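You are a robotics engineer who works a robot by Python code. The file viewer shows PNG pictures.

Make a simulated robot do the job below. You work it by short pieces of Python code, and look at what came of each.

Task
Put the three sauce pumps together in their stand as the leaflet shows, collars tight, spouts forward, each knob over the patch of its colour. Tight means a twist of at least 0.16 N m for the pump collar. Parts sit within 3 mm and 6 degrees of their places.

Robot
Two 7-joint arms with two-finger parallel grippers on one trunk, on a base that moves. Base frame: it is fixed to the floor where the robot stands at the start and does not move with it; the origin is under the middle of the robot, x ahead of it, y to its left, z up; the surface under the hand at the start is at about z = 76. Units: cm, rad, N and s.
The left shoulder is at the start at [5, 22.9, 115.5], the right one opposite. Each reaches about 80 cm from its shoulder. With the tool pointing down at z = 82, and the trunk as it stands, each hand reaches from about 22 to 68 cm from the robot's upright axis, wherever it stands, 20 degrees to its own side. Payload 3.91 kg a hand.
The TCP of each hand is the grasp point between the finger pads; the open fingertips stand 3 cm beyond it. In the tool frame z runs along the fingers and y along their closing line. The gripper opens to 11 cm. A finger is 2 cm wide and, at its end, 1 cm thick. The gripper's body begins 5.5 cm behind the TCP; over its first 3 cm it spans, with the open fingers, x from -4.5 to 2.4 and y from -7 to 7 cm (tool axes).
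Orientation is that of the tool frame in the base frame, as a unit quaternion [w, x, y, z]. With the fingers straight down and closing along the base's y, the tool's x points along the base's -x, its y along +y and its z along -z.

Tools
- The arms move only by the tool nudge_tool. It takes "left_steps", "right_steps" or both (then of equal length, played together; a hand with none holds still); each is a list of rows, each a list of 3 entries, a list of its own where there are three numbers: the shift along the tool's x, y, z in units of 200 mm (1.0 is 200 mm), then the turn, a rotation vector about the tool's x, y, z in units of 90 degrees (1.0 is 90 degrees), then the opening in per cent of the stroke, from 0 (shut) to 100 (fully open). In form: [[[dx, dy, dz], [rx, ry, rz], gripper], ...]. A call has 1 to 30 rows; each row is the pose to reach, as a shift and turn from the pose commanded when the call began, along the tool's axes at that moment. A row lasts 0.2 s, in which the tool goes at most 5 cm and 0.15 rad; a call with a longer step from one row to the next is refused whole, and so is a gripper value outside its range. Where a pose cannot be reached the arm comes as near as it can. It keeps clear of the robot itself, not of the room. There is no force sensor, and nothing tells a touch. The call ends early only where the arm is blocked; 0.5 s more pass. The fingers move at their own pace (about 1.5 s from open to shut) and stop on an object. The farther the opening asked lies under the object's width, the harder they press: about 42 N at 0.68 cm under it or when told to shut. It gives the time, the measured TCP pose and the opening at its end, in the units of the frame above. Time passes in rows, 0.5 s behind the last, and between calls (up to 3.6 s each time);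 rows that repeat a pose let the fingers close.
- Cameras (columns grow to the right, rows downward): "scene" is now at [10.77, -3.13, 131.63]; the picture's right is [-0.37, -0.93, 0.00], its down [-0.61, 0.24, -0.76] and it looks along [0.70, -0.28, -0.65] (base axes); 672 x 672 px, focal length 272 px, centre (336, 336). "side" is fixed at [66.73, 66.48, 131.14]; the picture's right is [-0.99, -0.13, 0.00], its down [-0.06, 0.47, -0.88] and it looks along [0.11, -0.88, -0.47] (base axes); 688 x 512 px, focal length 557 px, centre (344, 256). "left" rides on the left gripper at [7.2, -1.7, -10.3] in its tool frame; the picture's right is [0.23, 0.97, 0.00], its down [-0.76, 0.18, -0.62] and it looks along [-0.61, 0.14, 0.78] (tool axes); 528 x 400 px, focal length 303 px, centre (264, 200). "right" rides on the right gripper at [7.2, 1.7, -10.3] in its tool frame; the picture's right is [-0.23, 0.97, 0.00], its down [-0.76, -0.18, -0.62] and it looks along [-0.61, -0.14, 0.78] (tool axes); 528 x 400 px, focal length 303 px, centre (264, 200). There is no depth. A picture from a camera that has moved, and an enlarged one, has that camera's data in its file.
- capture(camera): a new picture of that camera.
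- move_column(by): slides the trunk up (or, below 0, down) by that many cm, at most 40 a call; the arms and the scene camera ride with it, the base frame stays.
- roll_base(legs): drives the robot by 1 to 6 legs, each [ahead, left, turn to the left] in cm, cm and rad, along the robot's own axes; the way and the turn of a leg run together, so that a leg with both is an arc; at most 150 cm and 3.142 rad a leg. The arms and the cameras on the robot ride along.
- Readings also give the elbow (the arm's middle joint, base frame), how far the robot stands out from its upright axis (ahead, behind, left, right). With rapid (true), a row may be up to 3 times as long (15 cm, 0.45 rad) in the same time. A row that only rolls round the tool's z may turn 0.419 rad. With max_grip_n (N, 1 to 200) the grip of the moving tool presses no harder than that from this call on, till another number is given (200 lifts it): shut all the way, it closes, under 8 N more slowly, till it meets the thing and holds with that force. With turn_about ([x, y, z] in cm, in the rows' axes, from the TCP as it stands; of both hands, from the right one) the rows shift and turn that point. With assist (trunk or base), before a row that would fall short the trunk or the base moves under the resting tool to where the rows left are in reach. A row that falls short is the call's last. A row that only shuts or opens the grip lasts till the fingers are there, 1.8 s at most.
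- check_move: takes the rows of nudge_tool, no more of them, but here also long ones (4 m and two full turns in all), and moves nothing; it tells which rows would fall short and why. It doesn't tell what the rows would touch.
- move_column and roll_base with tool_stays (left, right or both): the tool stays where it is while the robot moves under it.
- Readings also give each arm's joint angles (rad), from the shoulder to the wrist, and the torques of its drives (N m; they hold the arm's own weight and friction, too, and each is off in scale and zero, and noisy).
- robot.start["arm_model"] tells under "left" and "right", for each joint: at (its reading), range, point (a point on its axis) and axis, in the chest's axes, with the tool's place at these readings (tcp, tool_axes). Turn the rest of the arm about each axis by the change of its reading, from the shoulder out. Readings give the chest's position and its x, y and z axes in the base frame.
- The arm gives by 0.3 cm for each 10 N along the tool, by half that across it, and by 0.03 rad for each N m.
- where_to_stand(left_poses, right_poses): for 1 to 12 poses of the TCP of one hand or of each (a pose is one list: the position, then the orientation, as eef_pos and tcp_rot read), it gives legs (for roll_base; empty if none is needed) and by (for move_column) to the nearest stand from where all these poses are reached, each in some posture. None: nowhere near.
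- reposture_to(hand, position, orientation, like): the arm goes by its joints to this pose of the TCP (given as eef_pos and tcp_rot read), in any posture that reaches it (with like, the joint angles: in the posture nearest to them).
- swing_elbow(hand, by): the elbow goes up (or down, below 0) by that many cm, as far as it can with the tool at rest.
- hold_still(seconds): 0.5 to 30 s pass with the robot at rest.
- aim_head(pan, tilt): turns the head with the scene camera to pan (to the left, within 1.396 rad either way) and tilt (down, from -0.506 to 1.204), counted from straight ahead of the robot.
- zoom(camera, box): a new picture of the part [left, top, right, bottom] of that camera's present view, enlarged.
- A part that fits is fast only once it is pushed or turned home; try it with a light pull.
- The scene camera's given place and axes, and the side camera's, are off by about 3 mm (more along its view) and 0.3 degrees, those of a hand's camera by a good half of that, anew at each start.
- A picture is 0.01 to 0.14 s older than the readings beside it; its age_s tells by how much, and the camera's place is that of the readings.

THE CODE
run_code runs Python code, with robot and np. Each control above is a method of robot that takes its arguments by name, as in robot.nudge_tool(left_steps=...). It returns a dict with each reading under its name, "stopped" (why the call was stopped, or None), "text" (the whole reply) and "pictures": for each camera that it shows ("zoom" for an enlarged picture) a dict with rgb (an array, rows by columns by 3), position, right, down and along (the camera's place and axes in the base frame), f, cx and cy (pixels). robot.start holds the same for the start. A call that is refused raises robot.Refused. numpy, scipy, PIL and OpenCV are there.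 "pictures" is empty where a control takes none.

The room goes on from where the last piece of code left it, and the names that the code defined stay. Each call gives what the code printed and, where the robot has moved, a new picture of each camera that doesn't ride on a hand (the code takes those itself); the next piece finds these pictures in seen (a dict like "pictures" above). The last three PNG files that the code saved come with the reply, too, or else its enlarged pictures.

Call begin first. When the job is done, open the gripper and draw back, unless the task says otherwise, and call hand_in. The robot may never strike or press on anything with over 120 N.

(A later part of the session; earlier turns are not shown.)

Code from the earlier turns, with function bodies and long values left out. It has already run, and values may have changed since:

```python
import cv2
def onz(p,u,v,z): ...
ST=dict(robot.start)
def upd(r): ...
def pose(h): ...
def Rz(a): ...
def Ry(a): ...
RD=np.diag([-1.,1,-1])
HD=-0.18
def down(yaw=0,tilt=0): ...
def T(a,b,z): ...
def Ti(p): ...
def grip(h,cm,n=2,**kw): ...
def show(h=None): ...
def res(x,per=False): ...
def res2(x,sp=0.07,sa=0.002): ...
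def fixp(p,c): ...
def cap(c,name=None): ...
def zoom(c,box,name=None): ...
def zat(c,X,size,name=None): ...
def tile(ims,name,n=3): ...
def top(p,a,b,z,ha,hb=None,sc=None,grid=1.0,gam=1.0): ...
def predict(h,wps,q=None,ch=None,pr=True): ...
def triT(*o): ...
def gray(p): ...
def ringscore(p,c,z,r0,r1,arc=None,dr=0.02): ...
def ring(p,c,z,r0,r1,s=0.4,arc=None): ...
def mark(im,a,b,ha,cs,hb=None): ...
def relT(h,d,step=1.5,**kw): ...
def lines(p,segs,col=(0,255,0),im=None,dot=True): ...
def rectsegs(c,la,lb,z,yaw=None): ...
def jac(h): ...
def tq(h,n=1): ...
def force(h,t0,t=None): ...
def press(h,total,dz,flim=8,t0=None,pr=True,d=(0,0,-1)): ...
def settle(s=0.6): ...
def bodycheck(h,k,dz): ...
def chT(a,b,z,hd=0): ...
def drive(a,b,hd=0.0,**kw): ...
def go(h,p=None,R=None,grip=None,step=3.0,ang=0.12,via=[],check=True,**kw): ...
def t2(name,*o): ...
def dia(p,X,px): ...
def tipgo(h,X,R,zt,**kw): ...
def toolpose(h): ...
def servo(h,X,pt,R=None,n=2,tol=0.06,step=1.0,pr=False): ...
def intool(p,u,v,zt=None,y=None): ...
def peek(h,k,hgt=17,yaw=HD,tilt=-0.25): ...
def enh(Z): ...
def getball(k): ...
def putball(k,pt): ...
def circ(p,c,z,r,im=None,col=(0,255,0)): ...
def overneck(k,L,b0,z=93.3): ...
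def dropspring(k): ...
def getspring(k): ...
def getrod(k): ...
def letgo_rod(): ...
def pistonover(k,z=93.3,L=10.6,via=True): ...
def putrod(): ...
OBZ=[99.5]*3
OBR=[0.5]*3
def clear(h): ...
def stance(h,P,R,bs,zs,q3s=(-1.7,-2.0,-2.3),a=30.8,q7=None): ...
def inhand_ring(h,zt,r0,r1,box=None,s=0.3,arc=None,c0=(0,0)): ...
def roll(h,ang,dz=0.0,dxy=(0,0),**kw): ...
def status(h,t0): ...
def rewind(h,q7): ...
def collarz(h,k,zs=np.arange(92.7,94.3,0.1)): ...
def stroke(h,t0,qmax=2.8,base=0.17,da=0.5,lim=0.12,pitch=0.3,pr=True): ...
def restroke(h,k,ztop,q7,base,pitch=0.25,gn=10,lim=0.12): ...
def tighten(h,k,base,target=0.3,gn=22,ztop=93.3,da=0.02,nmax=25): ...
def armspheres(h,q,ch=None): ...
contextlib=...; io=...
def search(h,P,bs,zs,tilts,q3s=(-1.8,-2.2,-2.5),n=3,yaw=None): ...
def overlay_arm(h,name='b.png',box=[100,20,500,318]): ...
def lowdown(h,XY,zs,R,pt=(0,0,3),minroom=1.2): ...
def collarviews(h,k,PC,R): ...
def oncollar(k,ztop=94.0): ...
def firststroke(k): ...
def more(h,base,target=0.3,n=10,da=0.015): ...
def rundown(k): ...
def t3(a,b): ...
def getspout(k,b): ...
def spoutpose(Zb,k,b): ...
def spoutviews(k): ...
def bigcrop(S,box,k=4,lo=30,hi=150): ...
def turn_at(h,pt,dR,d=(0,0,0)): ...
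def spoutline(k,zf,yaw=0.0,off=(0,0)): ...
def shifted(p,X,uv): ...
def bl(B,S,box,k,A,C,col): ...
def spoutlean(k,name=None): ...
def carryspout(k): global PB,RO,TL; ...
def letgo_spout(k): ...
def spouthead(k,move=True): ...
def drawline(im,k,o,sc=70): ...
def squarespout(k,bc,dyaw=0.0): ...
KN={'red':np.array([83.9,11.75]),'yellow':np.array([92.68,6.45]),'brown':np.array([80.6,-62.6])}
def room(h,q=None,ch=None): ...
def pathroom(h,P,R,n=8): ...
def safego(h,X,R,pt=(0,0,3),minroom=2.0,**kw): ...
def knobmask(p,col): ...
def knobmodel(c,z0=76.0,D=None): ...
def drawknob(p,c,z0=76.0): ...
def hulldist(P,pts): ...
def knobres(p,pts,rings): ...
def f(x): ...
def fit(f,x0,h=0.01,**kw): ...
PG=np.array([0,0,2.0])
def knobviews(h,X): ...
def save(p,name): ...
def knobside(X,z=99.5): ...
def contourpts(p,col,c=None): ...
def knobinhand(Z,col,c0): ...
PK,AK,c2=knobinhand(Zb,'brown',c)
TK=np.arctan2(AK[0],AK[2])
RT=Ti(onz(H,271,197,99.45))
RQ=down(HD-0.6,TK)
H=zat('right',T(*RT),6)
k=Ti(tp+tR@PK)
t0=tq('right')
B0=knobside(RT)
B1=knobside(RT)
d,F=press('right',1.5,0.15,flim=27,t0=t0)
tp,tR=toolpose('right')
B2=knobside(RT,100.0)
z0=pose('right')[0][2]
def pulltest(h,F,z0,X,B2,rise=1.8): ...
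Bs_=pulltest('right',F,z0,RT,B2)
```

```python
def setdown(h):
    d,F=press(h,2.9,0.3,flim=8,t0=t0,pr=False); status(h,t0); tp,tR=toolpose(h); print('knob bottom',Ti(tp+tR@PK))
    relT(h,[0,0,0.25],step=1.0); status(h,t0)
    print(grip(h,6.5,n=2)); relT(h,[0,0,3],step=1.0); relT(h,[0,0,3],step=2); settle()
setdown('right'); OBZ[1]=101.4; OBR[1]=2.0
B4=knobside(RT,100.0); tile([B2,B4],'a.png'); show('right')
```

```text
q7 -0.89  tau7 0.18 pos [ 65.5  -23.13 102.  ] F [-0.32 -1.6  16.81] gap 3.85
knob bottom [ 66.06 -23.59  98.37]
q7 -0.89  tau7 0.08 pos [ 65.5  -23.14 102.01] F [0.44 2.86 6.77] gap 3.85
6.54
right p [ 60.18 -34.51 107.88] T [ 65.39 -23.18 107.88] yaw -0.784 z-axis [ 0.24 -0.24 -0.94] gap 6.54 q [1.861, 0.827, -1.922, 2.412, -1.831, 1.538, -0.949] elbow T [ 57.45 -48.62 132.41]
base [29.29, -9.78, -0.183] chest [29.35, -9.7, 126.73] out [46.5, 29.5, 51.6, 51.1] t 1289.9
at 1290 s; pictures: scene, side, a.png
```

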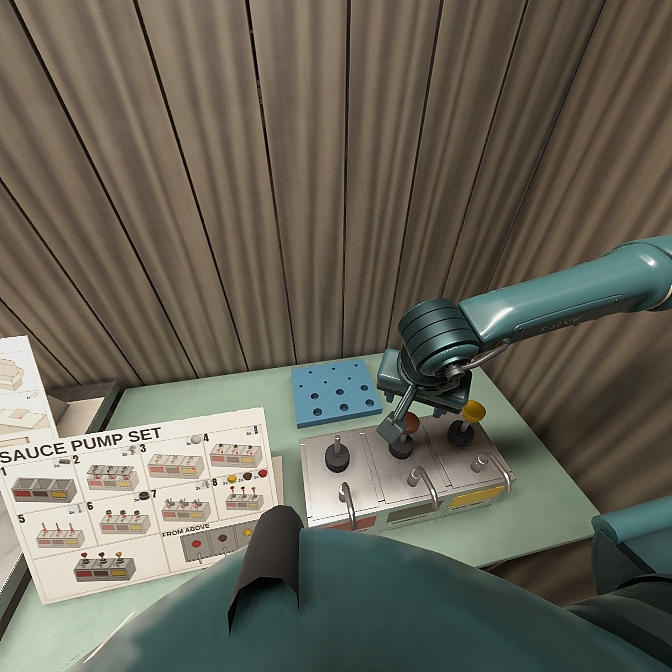

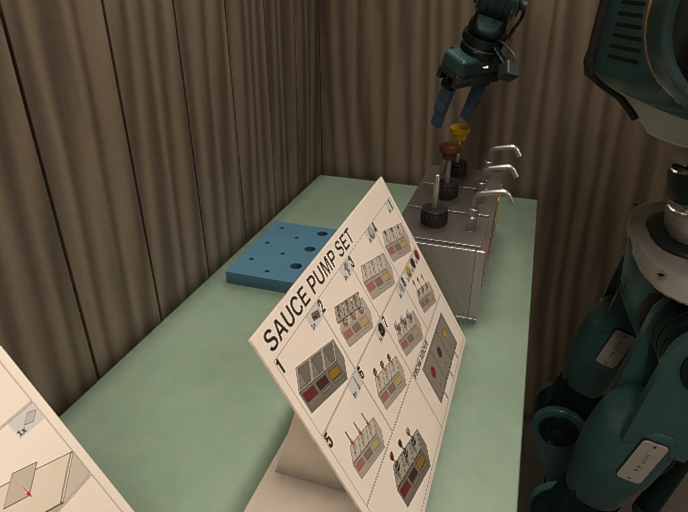

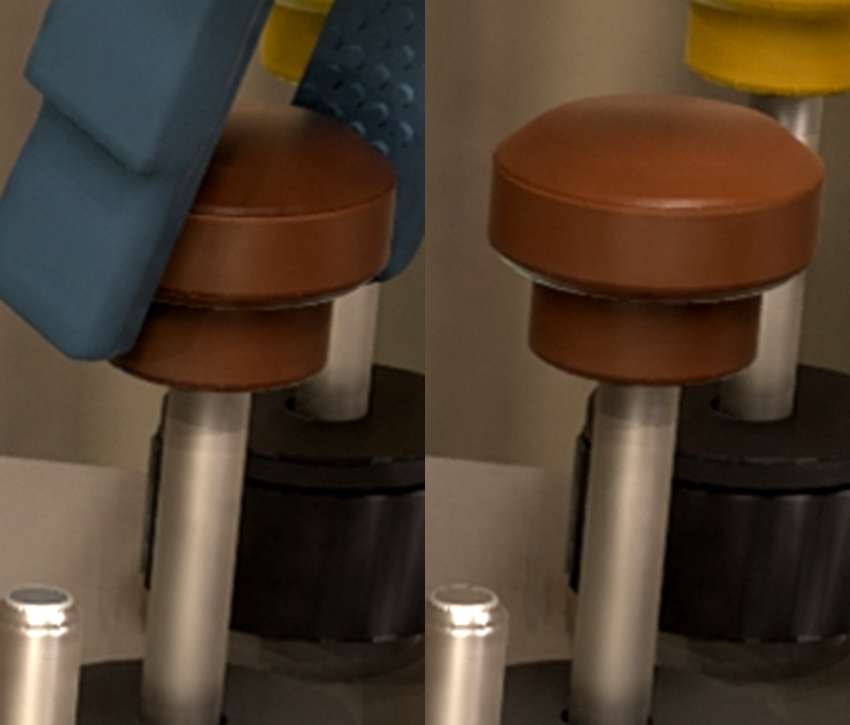

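```python
RY=down(HD-0.8,TK); XY=np.array([65.85,-36.4])
safego('right',[*XY,106],RY,pt=PG,minroom=4); settle(); show('right'); clear('right')
H=zat('right',T(*XY,100),8); pts=contourpts(H,'yellow'); r=fit(lambda x:knobres(H,pts,knobmodel(x,98.33)),XY); print(r.x,np.median(np.abs(r.fun)))
save(drawknob(H,r.x,98.33),'a.png'); print(pathroom('right',T(*r.x,100.18)-RY@PG,RY))
```

```text
to [ 65.8 -36.4 106. ] room [14.59 26.39  4.66 21.09] q [ 1.93  1.31 -2.    2.41 -1.9   1.56 -1.24]
right p [ 58.01 -47.12 107.77] T [ 65.51 -35.97 107.77] yaw -0.976 z-axis [ 0.19 -0.28 -0.94] gap 6.54 q [1.883, 1.316, -1.981, 2.407, -1.927, 1.548, -1.243] elbow T [ 45.17 -56.69 129.67]
base [29.29, -9.78, -0.183] chest [29.46, -9.67, 127.17] out [46.5, 29.5, 51.8, 58.8] t 1291.9
right room rods/leaflet/wall [14.39 34.7   4.65] hand-leaflet 29.8
[ 65.86 -36.39] 0.43690056799400023
(array([ 9.05, 32.53,  4.67, 28.31]), array([ 1.75,  1.28, -2.07,  2.38, -2.1 ,  1.44, -1.16]))
at 1292 s; pictures: scene, side, a.png
```

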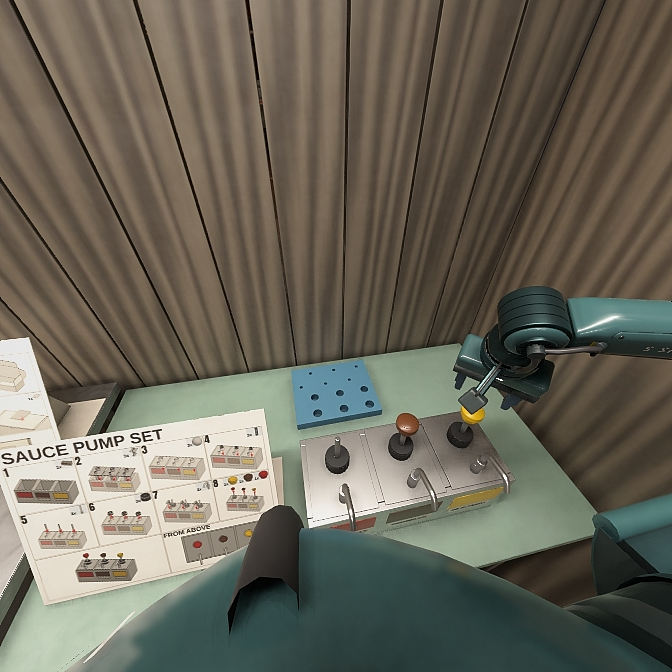

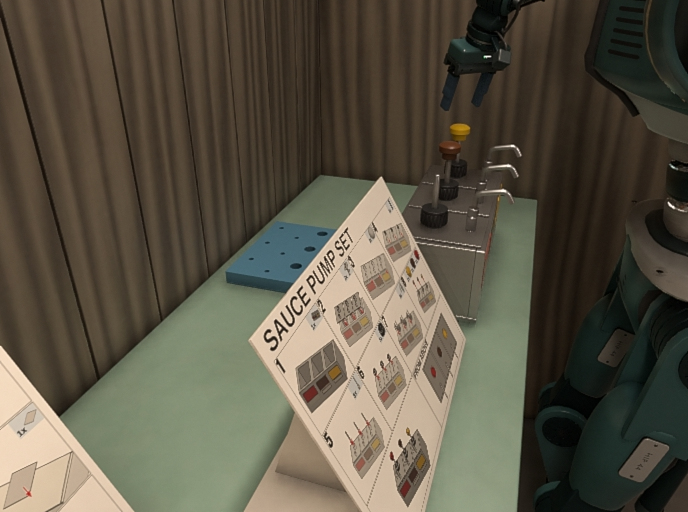

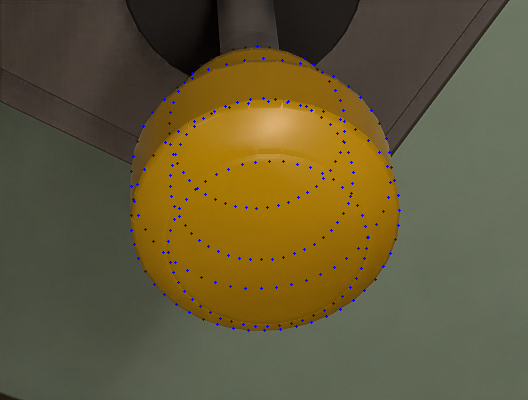

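```python
XY=r.x.copy(); RT=np.array([*XY,99.45])
print(servo('right',[*XY,102],PG,RY,n=1,step=1.5)); print(servo('right',[*XY,100.18],PG,RY,n=3,tol=0.05)); t0=tq('right')
print(grip('right',0,n=3,max_grip_n=20)); F=status('right',t0); z0=pose('right')[0][2]; B2=knobside(RT,100.0)
tp,tR=toolpose('right'); PK=tR.T@(T(*XY,98.33)-tp)
Bs_=pulltest('right',F,z0,RT,B2,rise=1.7); tile([B2,Bs_[-1]],'a.png'); clear('right')
```

```text
[ 0.02 -0.06 -0.07]
[ 0.05  0.11 -0.05]
3.84
q7 -1.16  tau7 0.10 pos [ 65.44 -35.88 102.07] F [ 2.19  2.12 -0.84] gap 3.84
q7 -1.16  tau7 0.09 pos [ 65.28 -35.86 102.36] F [ 2.17  1.96 -2.65] gap 3.84
q7 -1.16  tau7 0.14 pos [ 65.5  -35.79 102.63] F [ 1.11 -0.84 -1.61] gap 3.84
q7 -1.17  tau7 0.15 pos [ 65.44 -35.91 102.98] F [ 1.84  0.78 -2.13] gap 3.84
q7 -1.18  tau7 0.13 pos [ 65.5  -35.73 103.24] F [ 0.6  -0.3  -1.63] gap 3.84
q7 -1.18  tau7 0.09 pos [ 65.54 -35.83 103.37] F [ 1.41  1.93 -3.76] gap 3.84
q7 -1.18  tau7 0.10 pos [ 65.33 -35.8  103.85] F [ 1.59  1.7  -1.91] gap 3.84
collar shift (-0.06109407013678947, -0.07549642130182832)
right room rods/leaflet/wall [10.63 33.03  4.87] hand-leaflet 28.6
at 1300 s; pictures: scene, side, a.png
```

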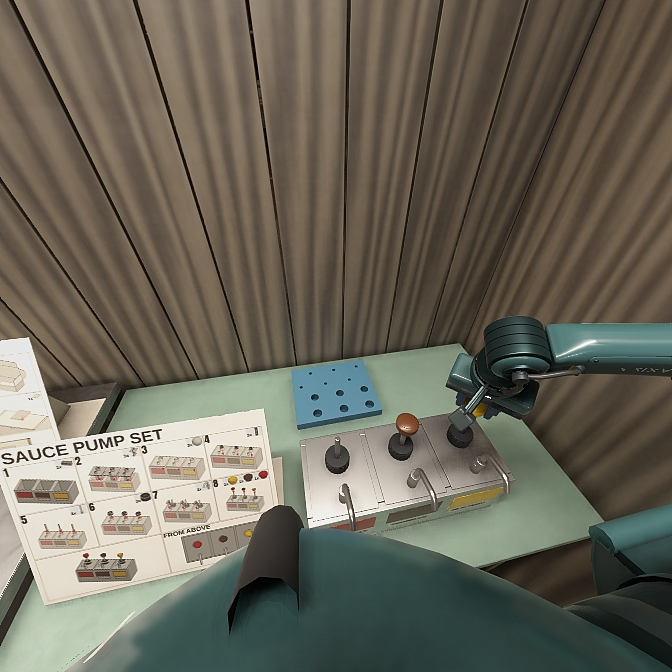

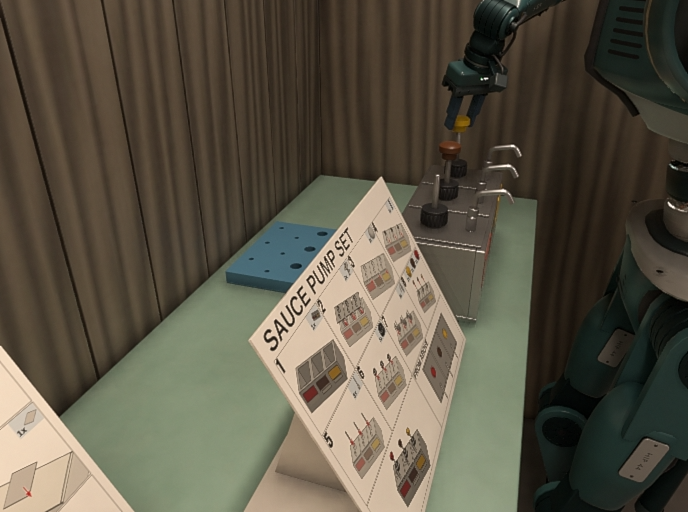

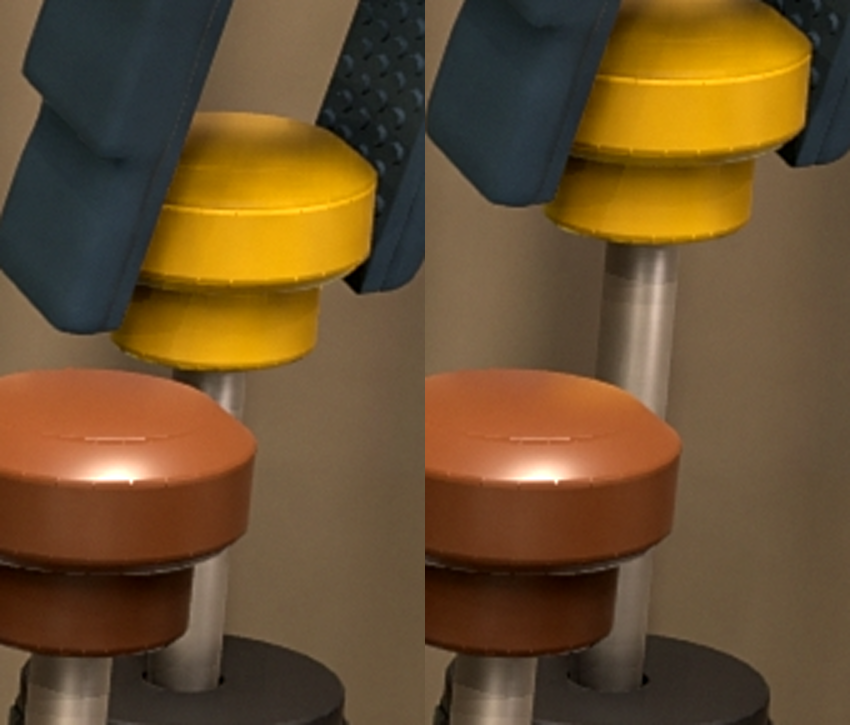

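```python
setdown('right')
safego('right',[76,-37,114],down(HD-0.4,0.4),minroom=4); safego('right',[82,-38,122],down(HD-0.2,0.6),minroom=4); show(); clear('right')
B4=knobside(RT,100.0); tile([B2,B4],'a.png')
print(robot.start['arm_model']['left']['range'])
search('left',[*KN['red'],76.9],[-4.4,-10,2],[116,120,124,127],[(0,0),(-0.05,0.6),(0.1,0),(0.1,-0.6),(0.15,-1.2),(0.3,-1.5),(-0.15,0),(-0.15,0.6),(0.3,1.5)],q3s=(-1.8,-2.2,-2.5),n=9)
```

```text
q7 -1.15  tau7 0.15 pos [ 65.29 -35.77 101.95] F [-0.31 -0.4  10.39] gap 3.84
knob bottom [ 65.73 -36.37  98.36]
q7 -1.15  tau7 0.07 pos [ 65.32 -35.76 101.95] F [1.93 2.52 4.95] gap 3.84
6.53
to [ 76 -37 114] room [15.59 34.88  4.85 29.91] q [ 1.95  1.22 -1.79  2.11 -1.77  1.51 -1.86]
to [ 82 -38 122] room [24.17 40.61  5.78 35.58] q [ 2.01  1.19 -1.7   1.97 -1.81  1.43 -2.16]
left p [ 75.41  11.18 145.44] T [ 72.19  24.5  145.44] yaw 0.427 z-axis [ 0.85  0.39 -0.35] gap 5.96 q [2.794, 0.855, -2.035, 2.152, -1.888, 1.751, -1.576] elbow T [ 43.71  40.86 148.43]
right p [ 72.33 -51.43 124.35] T [ 80.37 -37.65 124.35] yaw -0.377 z-axis [ 0.53 -0.21 -0.82] gap 6.53 q [1.981, 1.196, -1.672, 1.976, -1.822, 1.431, -2.161] elbow T [ 48.12 -55.22 133.53]
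base [29.29, -9.78, -0.183] chest [29.4, -9.62, 128.5] out [52.9, 29.5, 51.9, 57.4] t 1314.5
right room rods/leaflet/wall [29.15 44.89  6.11] hand-leaflet 39.7
[[-1.15192, 2.96706], [-0.40143, 2.56563], [-2.56563, 2.56563], [0.03491, 2.51327], [-2.86234, 2.86234], [-2.00713, 2.00713], [-3.00197, 3.00197]]
  tilt,az (-0.15, 0.6) b -4.4 z 124 q [ 1.44  0.18 -2.49  0.86 -0.77  0.89 -2.17] room [25.98  2.34 76.45] elbow [ 65.98  22.79 118.5 ]
  tilt,az (-0.15, 0) b -10 z 124 q [ 1.43  0.25 -2.46  0.83 -0.88  0.97 -2.78] room [24.11  2.26 74.75] elbow [ 65.53  19.27 118.1 ]
  tilt,az (-0.05, 0.6) b -4.4 z 124 q [ 1.5   0.17 -2.54  1.   -0.9   0.77 -2.  ] room [24.4   2.23 75.38] elbow [ 66.23  22.77 120.1 ]
  tilt,az (0, 0) b -4.4 z 124 q [ 1.51  0.19 -2.51  1.05 -1.03  0.74 -2.49] room [23.35  1.85 74.75] elbow [ 66.21  23.14 120.37]
  tilt,az (0.3, 1.5) b -10 z 124 q [ 1.49  0.16 -2.54  1.04 -1.33  0.91 -0.76] room [18.08  1.14 68.27] elbow [ 66.26  16.62 119.83]
  tilt,az (0.1, -0.6) b 2 z 124 q [ 1.49  0.12 -2.46  1.1  -1.18  0.66 -2.89] room [23.27  0.95 75.98] elbow [ 66.42  27.34 120.06]
  tilt,az (0.1, 0) b 2 z 124 q [ 1.52  0.06 -2.54  1.1  -1.17  0.65 -2.22] room [22.04  0.88 74.75] elbow [ 66.6   25.56 120.81]
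at 1315 s; pictures: scene, side, a.png
```

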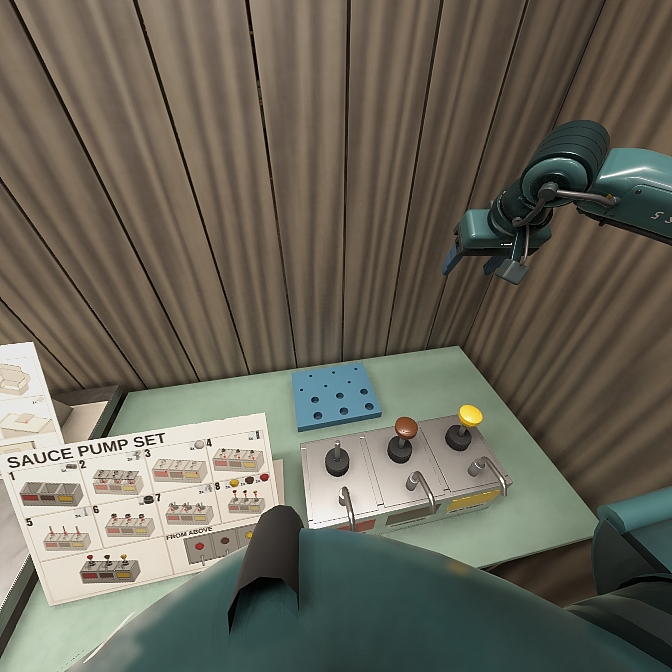

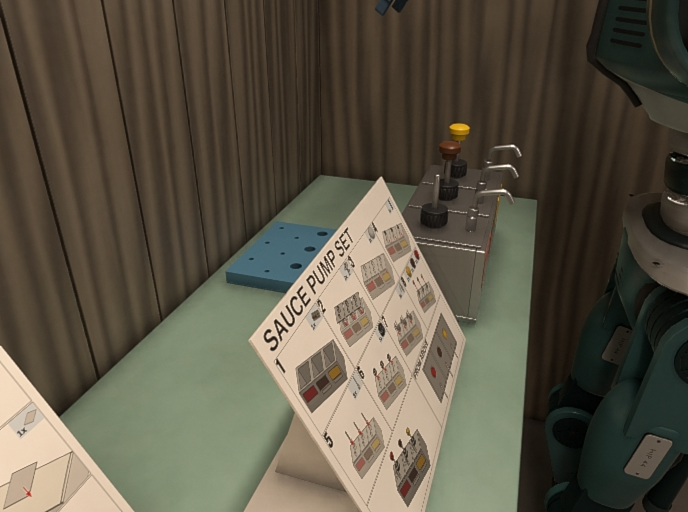

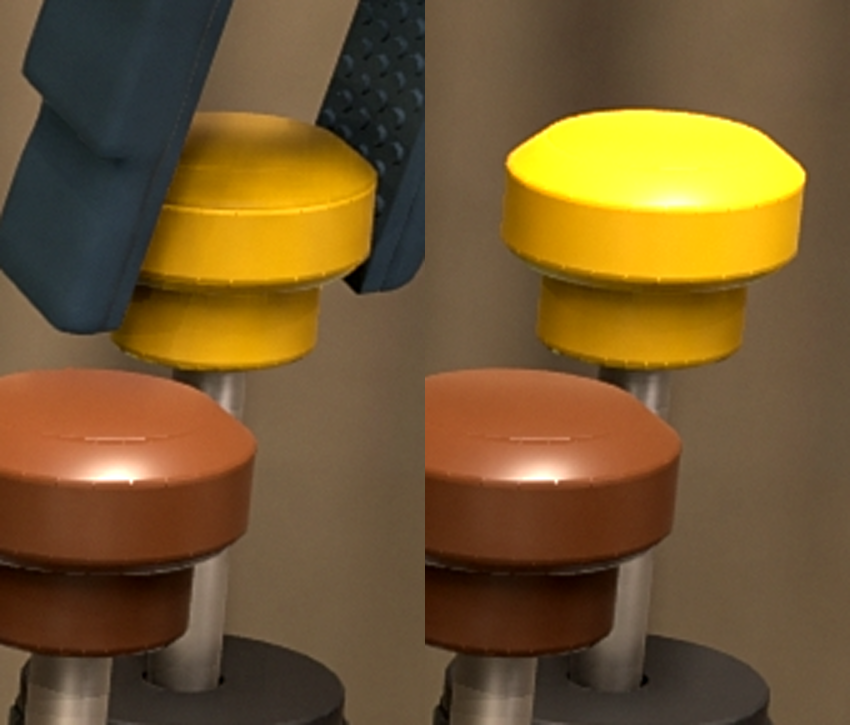

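```python
search('left',[*KN['red'],76.9],[-4.4,-8],[120,122,124,126],[(-0.1,0.3),(-0.1,0.6),(-0.2,0.3),(-0.2,0.6),(-0.3,0.3),(-0.3,0.6),(-0.3,1.0),(-0.2,1.0),(-0.4,0.6)],q3s=(-2.35,-2.5,-2.6),n=9)
print('right arm')
for t,az in [(0.6,1.2),(0.8,1.2),(0.8,1.5),(0.6,1.5)]:
    R=Rz(HD+az)@Ry(-t)@Rz(-np.pi)@RD; print(t,az)
    with contextlib.redirect_stdout(io.StringIO()): o=stance('right',T(*KN['red'],77.85)-2*R[:,2],R,[0,5,10],[108,112,116],q3s=(-1.6,-2.0,-2.3),q7=0.0,a=31)
    for x in o[:1]: print('  b',x[1],'z',x[2],'q',x[3],'room',x[4])
```

```text
  tilt,az (-0.1, 0.3) b -4.4 z 122 q [ 1.53  0.17 -2.54  0.98 -0.82  0.85 -2.36] room [24.97  2.44 75.4 ] elbow [ 66.36  22.63 119.13]
  tilt,az (-0.1, 0.6) b -4.4 z 124 q [ 1.48  0.17 -2.54  0.93 -0.8   0.81 -2.1 ] room [25.23  2.39 75.99] elbow [ 66.17  22.59 119.52]
  tilt,az (-0.2, 0.6) b -4.4 z 122 q [ 1.49  0.18 -2.51  0.87 -0.68  0.94 -2.22] room [26.71  2.35 76.91] elbow [ 66.16  22.92 117.76]
  tilt,az (-0.2, 0.3) b -4.4 z 122 q [ 1.46  0.15 -2.5   0.81 -0.73  1.01 -2.49] room [25.88  2.31 76.03] elbow [ 66.2   21.86 117.1 ]
  tilt,az (-0.2, 1.0) b -4.4 z 124 q [ 1.46  0.2  -2.54  0.9  -0.63  0.82 -1.88] room [26.91  2.25 77.82] elbow [ 65.93  23.67 119.02]
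  tilt,az (-0.3, 1.0) b -4.4 z 122 q [ 1.47  0.24 -2.49  0.87 -0.54  0.91 -1.98] room [28.51  1.83 79.16] elbow [ 65.76  24.81 117.35]
  tilt,az (-0.3, 0.6) b -4.4 z 120 q [ 1.47  0.19 -2.47  0.77 -0.6   1.09 -2.31] room [27.79  1.71 77.81] elbow [ 66.09  23.11 115.46]
  tilt,az (-0.3, 0.3) b -8 z 120 q [ 1.45  0.19 -2.47  0.69 -0.66  1.19 -2.63] room [25.63  1.61 76.5 ] elbow [ 65.95  19.68 114.77]
  tilt,az (-0.4, 0.6) b -4.4 z 120 q [ 1.38  0.14 -2.44  0.54 -0.52  1.27 -2.42] room [27.59  0.36 78.69] elbow [ 65.74  21.65 112.7 ]
right arm
0.6 1.2
  b 5 z 116 q [ 1.48  0.13 -2.18  1.24 -1.26  0.37 -0.25] room [ 3.09  3.08 41.  ]
0.8 1.2
  b 0 z 116 q [ 1.39  0.09 -2.13  1.18 -1.24  0.18 -0.33] room [ 0.36  5.45 37.42]
0.8 1.5
  b 10 z 116 q [ 1.2   0.37 -1.75  1.14 -0.95  0.64 -1.21] room [-3.02  7.82 39.03]
0.6 1.5
  b 10 z 116 q [ 1.36  0.29 -1.94  1.15 -1.05  0.66 -0.95] room [ 0.95  5.03 41.37]
at 1315 s; pictures: none, as the robot has not moved
```

```python
upd(robot.move_column(by=123-ST['chest position'][2])); RR=down(HD+0.6,-0.1)
safego('left',[84,18,120],down(HD+0.6,0.4),grip=60); safego('left',[86.5,13,106],RR); 
try: upd(robot.swing_elbow(hand='left',by=6))
except robot.Refused as e: print(e)
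safego('left',[86.5,13,96],RR,step=2); settle(); show('left'); clear('left')
H=cap('left'); Z=zat('left',T(*KN['red'],77.5),9); pts=contourpts(Z,'red'); r=fit(lambda x:knobres(Z,pts,knobmodel(x,76)),KN['red']); print(r.x,np.median(np.abs(r.fun)))
tile([H,drawknob(Z,r.x)],'a.png')
```

```text
to [ 84  18 120] room [35.97 28.35 76.03 19.67] q [ 2.27  0.61 -2.    1.61 -1.41  1.53 -1.66]
to [ 86.5  13.  106. ] room [35.12 20.4  76.38 12.31] q [ 1.86  0.45 -1.94  1.17 -1.14  1.5  -1.91]
to [86.5 13.  96. ] room [30.34 13.68 77.11  8.78] q [ 1.91  0.3  -2.45  1.17 -0.79  1.11 -2.05]
left p [87.69 -2.53 98.94] T [86.73 13.21 98.94] yaw 0.422 z-axis [-0.09 -0.04 -0.99] gap 6.56 q [1.763, 0.405, -2.143, 1.157, -1.087, 1.239, -1.946] elbow T [ 64.53  29.38 128.08]
base [29.29, -9.78, -0.183] chest [29.35, -9.8, 123.33] out [62.8, 29.5, 41.0, 57.5] t 1322.7
left room rods/leaflet/wall [30.28 13.7  77.13] hand-leaflet 8.7
[83.7  11.83] 0.5082340468914401
at 1323 s; pictures: scene, side, a.png
```

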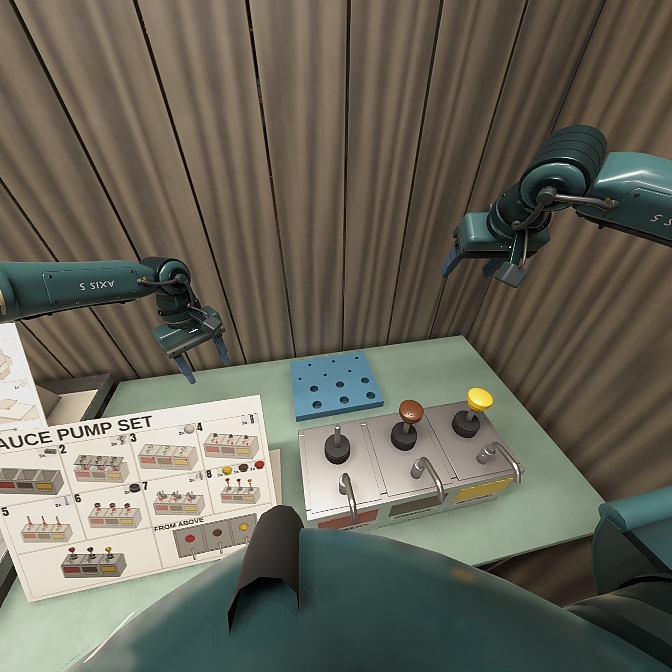

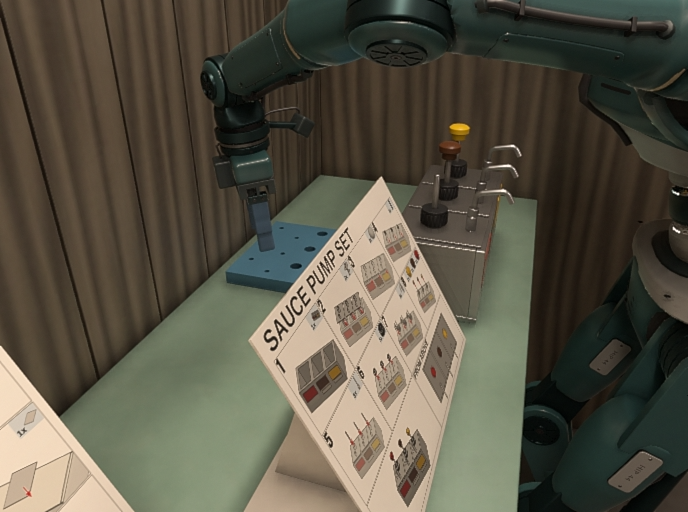

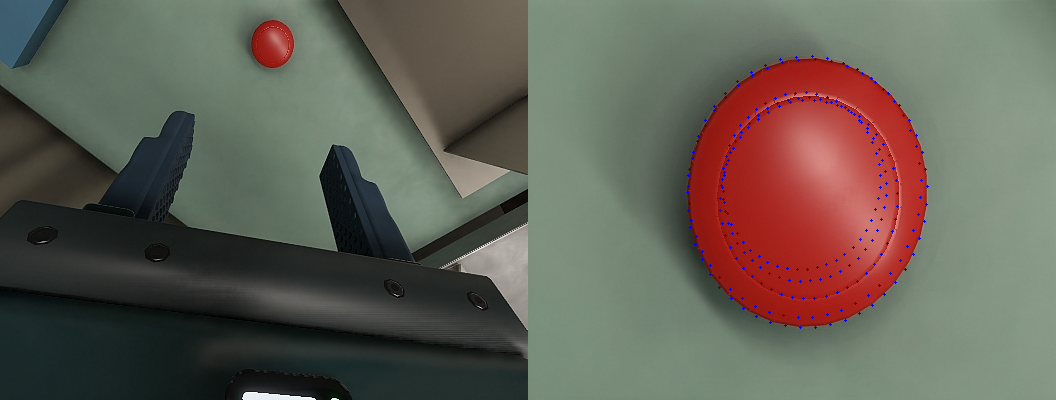

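```python
KN['red']=r.x.copy()
safego('left',[84.6,12.2,90],RR,step=2); upd(robot.swing_elbow(hand='left',by=3)); show('left'); clear('left')
lowdown('left',KN['red'],[88,86,84,82.5],RR,pt=PG,minroom=2.0); settle(); show('left'); clear('left')
Z=zat('left',T(*KN['red'],77.5),8); _,_,c=knobinhand(Z,'red',KN['red'])
tile([drawknob(Z,c),zoom('side',[230,130,430,280])],'a.png')
```

```text
to [84.6 12.2 90. ] room [26.79  9.53 76.44  4.54] q [ 1.68  0.4  -2.18  1.22 -1.14  1.11 -1.89]
left p [85.91 -3.13 93.06] T [85.08 12.3  93.06] yaw 0.411 z-axis [-0.09 -0.04 -0.99] gap 6.56 q [1.789, 0.312, -2.41, 1.211, -0.906, 1.005, -1.981] elbow T [ 65.24  27.19 127.83]
base [29.29, -9.78, -0.183] chest [29.3, -9.75, 122.96] out [61.0, 29.5, 38.5, 57.5] t 1324.9
left room rods/leaflet/wall [26.75  9.63 76.29] hand-leaflet 4.7
z 88 room [25.25  8.01] q3 -2.318 chest 122.74
z 86 room [25.16  6.68] q3 -2.244 chest 122.52
z 84 room [25.12  5.16] q3 -2.199 chest 122.54
z 82.5 room [25.08  4.07] q3 -2.199 chest 122.55
left p [84.65 -3.21 84.48] T [83.86 12.   84.48] yaw 0.422 z-axis [-0.09 -0.04 -0.99] gap 6.56 q [1.52, 0.354, -2.199, 1.133, -1.194, 1.0, -1.895] elbow T [ 65.    27.98 119.88]
base [29.29, -9.78, -0.183] chest [29.43, -9.62, 122.55] out [59.9, 29.5, 39.6, 57.4] t 1329.4
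left room rods/leaflet/wall [25.08  4.08 76.07] hand-leaflet 5.4
centre [83.83 11.84] res 2.090679024057148 bottom in tool [-0.75 -0.08  8.48] axis [-0.1  0.   1. ]
at 1329 s; pictures: scene, side, a.png
```

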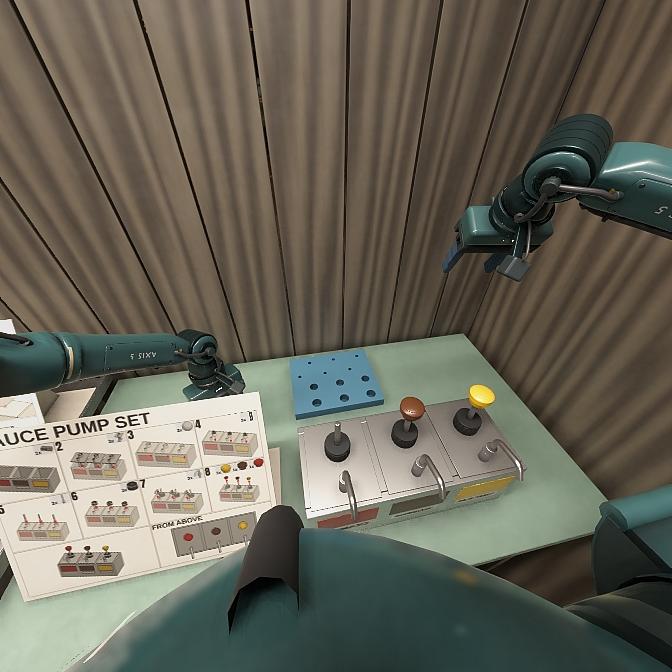

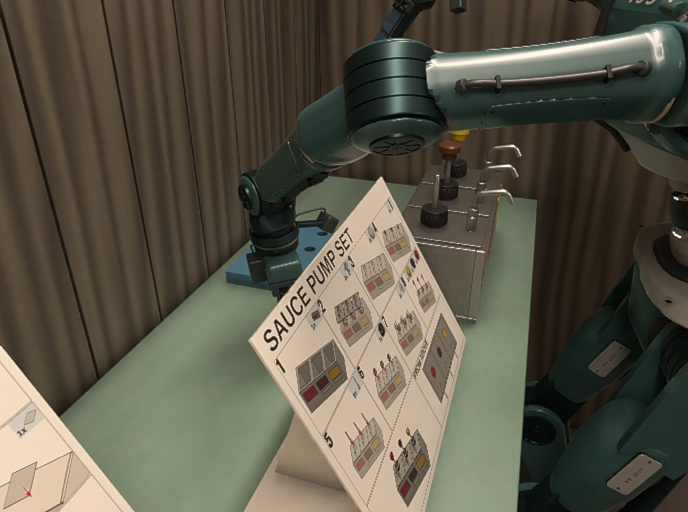

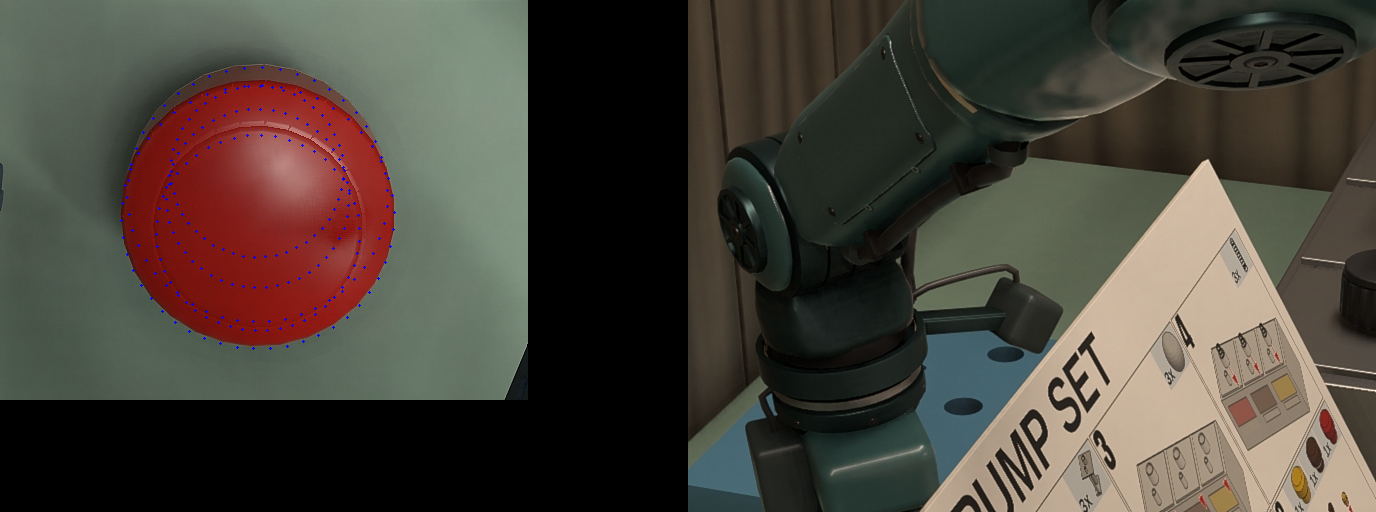

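```python
c=np.array([83.79,11.82]); KN['red']=c
upd(robot.swing_elbow(hand='left',by=2.5)); print(ST['left_joint angles'],room('left'))
lowdown('left',c,[81.3,80.2,79.2,78.25],RR,pt=PG,minroom=1.6); settle(); show('left'); clear('left')
Za=zoom('left',[150,50,378,223]); _,_,c2=knobinhand(Za,'red',c); tp,tR=Za['tool']; print('pad point',Ti(tp+tR@PG))
tile([drawknob(Za,c2),zoom('side',[230,130,430,280])],'a.png')
```

```text
[1.599, 0.286, -2.388, 1.129, -0.998, 0.906, -1.955] [25.02  4.76 76.03]
z 81.3 room [25.13  3.73] q3 -2.332 chest 122.35
z 80.2 room [25.06  3.52] q3 -2.464 chest 122.78
z 79.2 room [25.08  2.71] q3 -2.382 chest 123.15
z 78.25 room [25.11  2.28] q3 -2.477 chest 123.35
left p [84.68 -3.27 80.15] T [83.9  11.94 80.15] yaw 0.422 z-axis [-0.09 -0.04 -0.99] gap 6.56 q [1.491, 0.202, -2.477, 0.977, -0.883, 0.833, -2.051] elbow T [ 66.12  23.57 119.37]
base [29.29, -9.78, -0.183] chest [29.36, -9.73, 123.35] out [59.9, 29.5, 35.0, 57.5] t 1335.7
left room rods/leaflet/wall [25.09  2.27 76.02] hand-leaflet 7.5
centre [83.85 11.78] res 0.9763733037413043 bottom in tool [-0.26 -0.09  4.16] axis [-0.1   0.    0.99]
pad point [83.77 11.84 78.17]
at 1336 s; pictures: scene, side, a.png
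```

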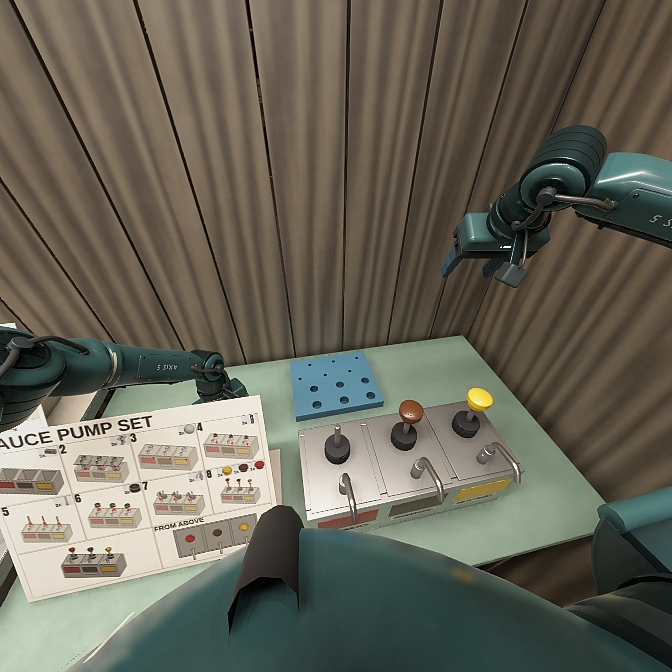

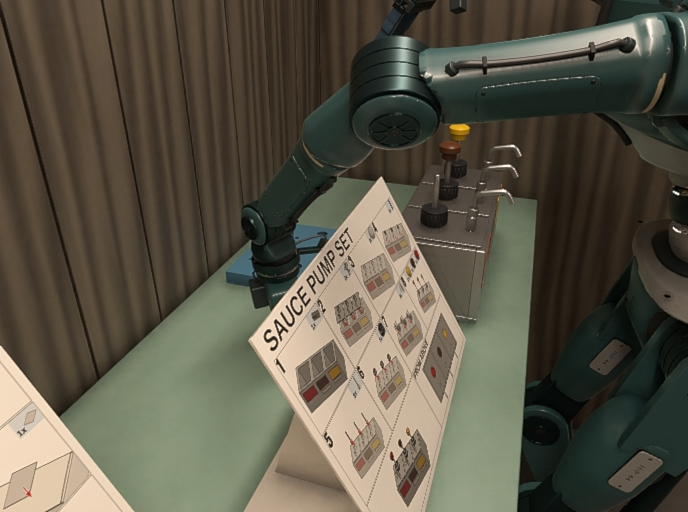

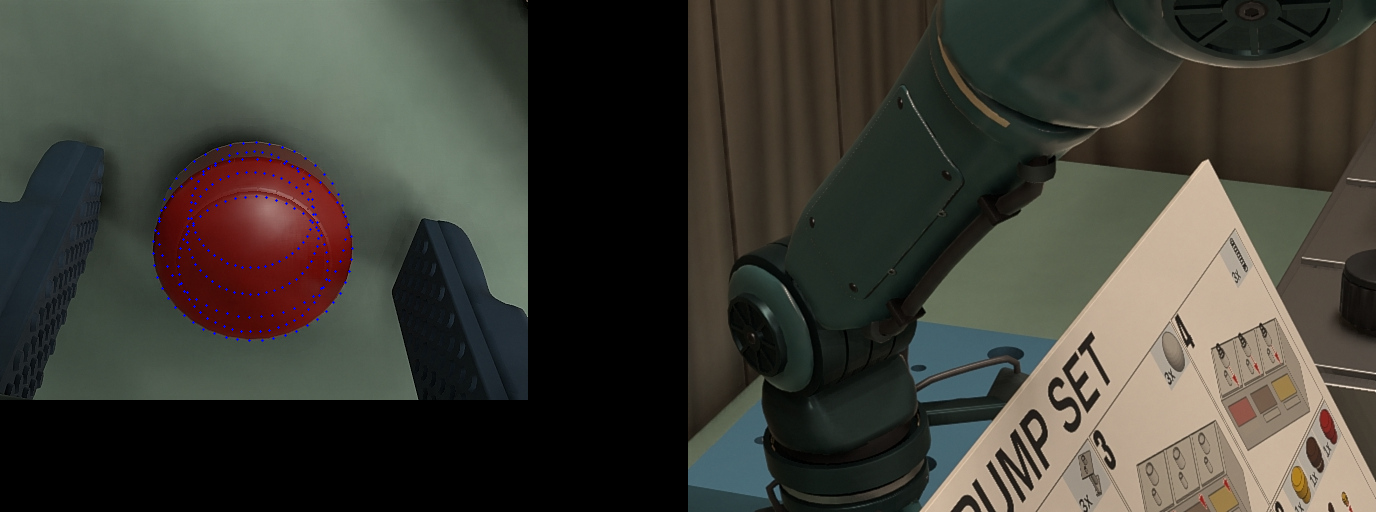

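```python
print('gap',grip('left',0,n=3,max_grip_n=38)); settle(); clear('left'); Zb=zoom('left',[150,50,378,223]); PK,AK,c3=knobinhand(Zb,'red',c2)
relT('left',[0.2,0,2.0],step=1.0); clear('left'); relT('left',[0.8,0,4],step=1.5); clear('left')
safego('left',[86.5,13,96],RR,step=2); safego('left',[86.5,12,108],RR); settle(); show('left')
Zc=zoom('left',[150,50,378,223]); tile([drawknob(Zb,c3),Zc],'a.png')
```

```text
gap 3.82
left room rods/leaflet/wall [25.1   2.28 76.02] hand-leaflet 7.5
centre [83.78 11.88] res 1.527882033581729 bottom in tool [-0.26  0.03  4.17] axis [-0.1   0.    0.99]
left room rods/leaflet/wall [25.38  3.38 76.1 ] hand-leaflet 6.7
left room rods/leaflet/wall [25.91  5.7  76.13] hand-leaflet 5.5
to [86.5 13.  96. ] room [26.08  6.83 76.25  5.22] q [ 1.75  0.42 -2.12  1.17 -1.12  1.24 -1.93]
to [ 86.5  12.  108. ] room [30.97 14.68 76.24  9.87] q [ 1.93  0.42 -2.02  1.17 -1.06  1.47 -1.91]
left p [ 87.59  -3.65 110.94] T [ 86.83  12.09 110.94] yaw 0.421 z-axis [-0.1  -0.04 -0.99] gap 3.8 q [1.932, 0.407, -2.032, 1.147, -1.04, 1.477, -1.922] elbow T [ 63.41  29.33 132.72]
base [29.29, -9.78, -0.183] chest [29.49, -9.65, 123.51] out [62.8, 29.5, 40.9, 57.5] t 1343.5
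at 1343 s; pictures: scene, side, a.png
```

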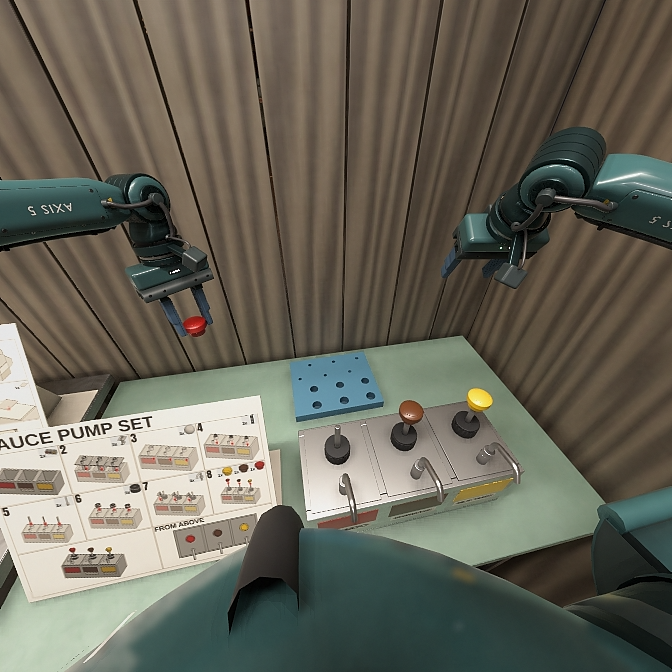

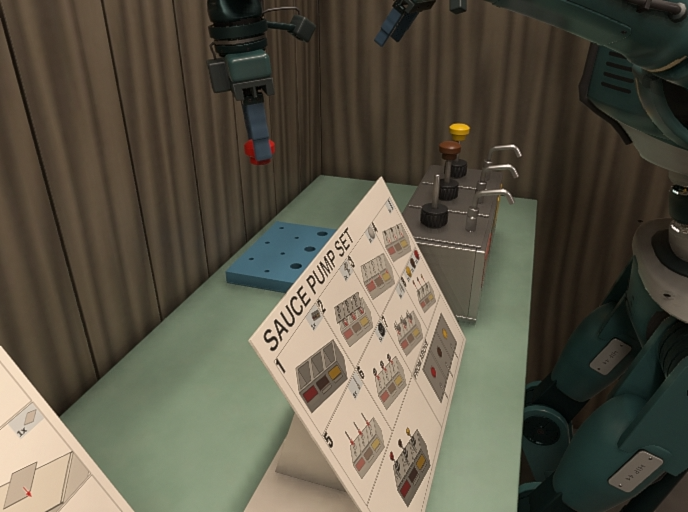

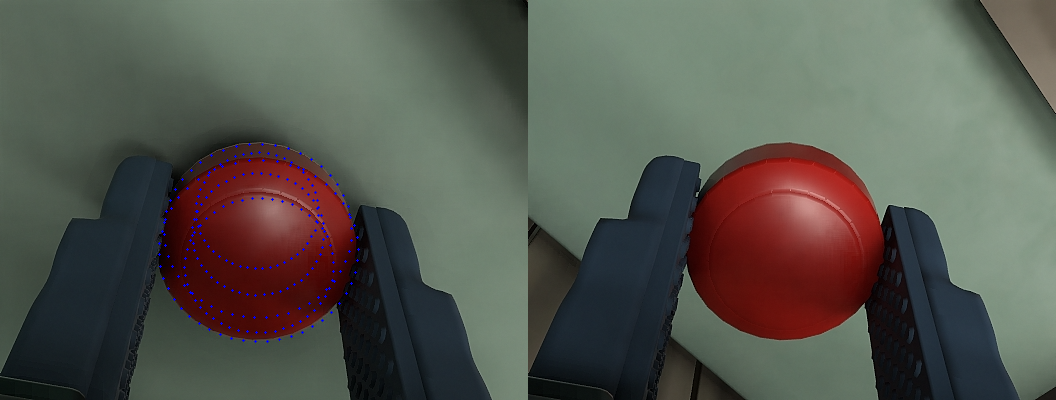

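```python
TK=np.arctan2(AK[0],AK[2]); RQ=down(HD+0.15,TK); print(TK,RQ@AK)
safego('left',[82,-6,109],down(HD+0.3,TK),pt=PK,minroom=4); safego('left',[66.05,-10.7,108],RQ,pt=PK,minroom=4); safego('left',[66.05,-10.7,105.5],RQ,pt=PK,minroom=3); settle(); show('left'); clear('left')
H=zat('left',T(66.05,-10.7,99.5),6); S=zat('side',T(66.05,-10.7,102),8)
tile([H,S,cap('left')],'a.png',n=2)
```

```text
-0.1009232440858492 [ 0.  0. -1.]
to [ 82  -6 109] room [27.72 21.68 57.59 11.93] q [ 1.94  0.03 -1.92  1.06 -0.99  1.51 -1.91]
to [ 66.  -10.7 108. ] room [21.43 20.49 52.59  9.68] q [ 2.06  0.06 -1.84  1.66 -0.98  1.32 -1.55]
to [ 66.  -10.7 105.5] room [18.93 19.18 52.48 11.95] q [ 2.04  0.04 -1.89  1.67 -1.01  1.26 -1.54]
left p [ 63.14 -22.34 109.83] T [ 66.12 -10.68 109.83] yaw -0.034 z-axis [-0.1  -0.   -0.99] gap 3.8 q [2.033, 0.047, -1.883, 1.676, -1.012, 1.258, -1.546] elbow T [ 63.79  18.15 136.9 ]
base [29.29, -9.78, -0.183] chest [29.51, -9.65, 123.45] out [52.9, 29.5, 29.5, 57.5] t 1348.1
left room rods/leaflet/wall [18.93 19.14 52.69] hand-leaflet 12.0
at 1348 s; pictures: scene, side, a.png
```

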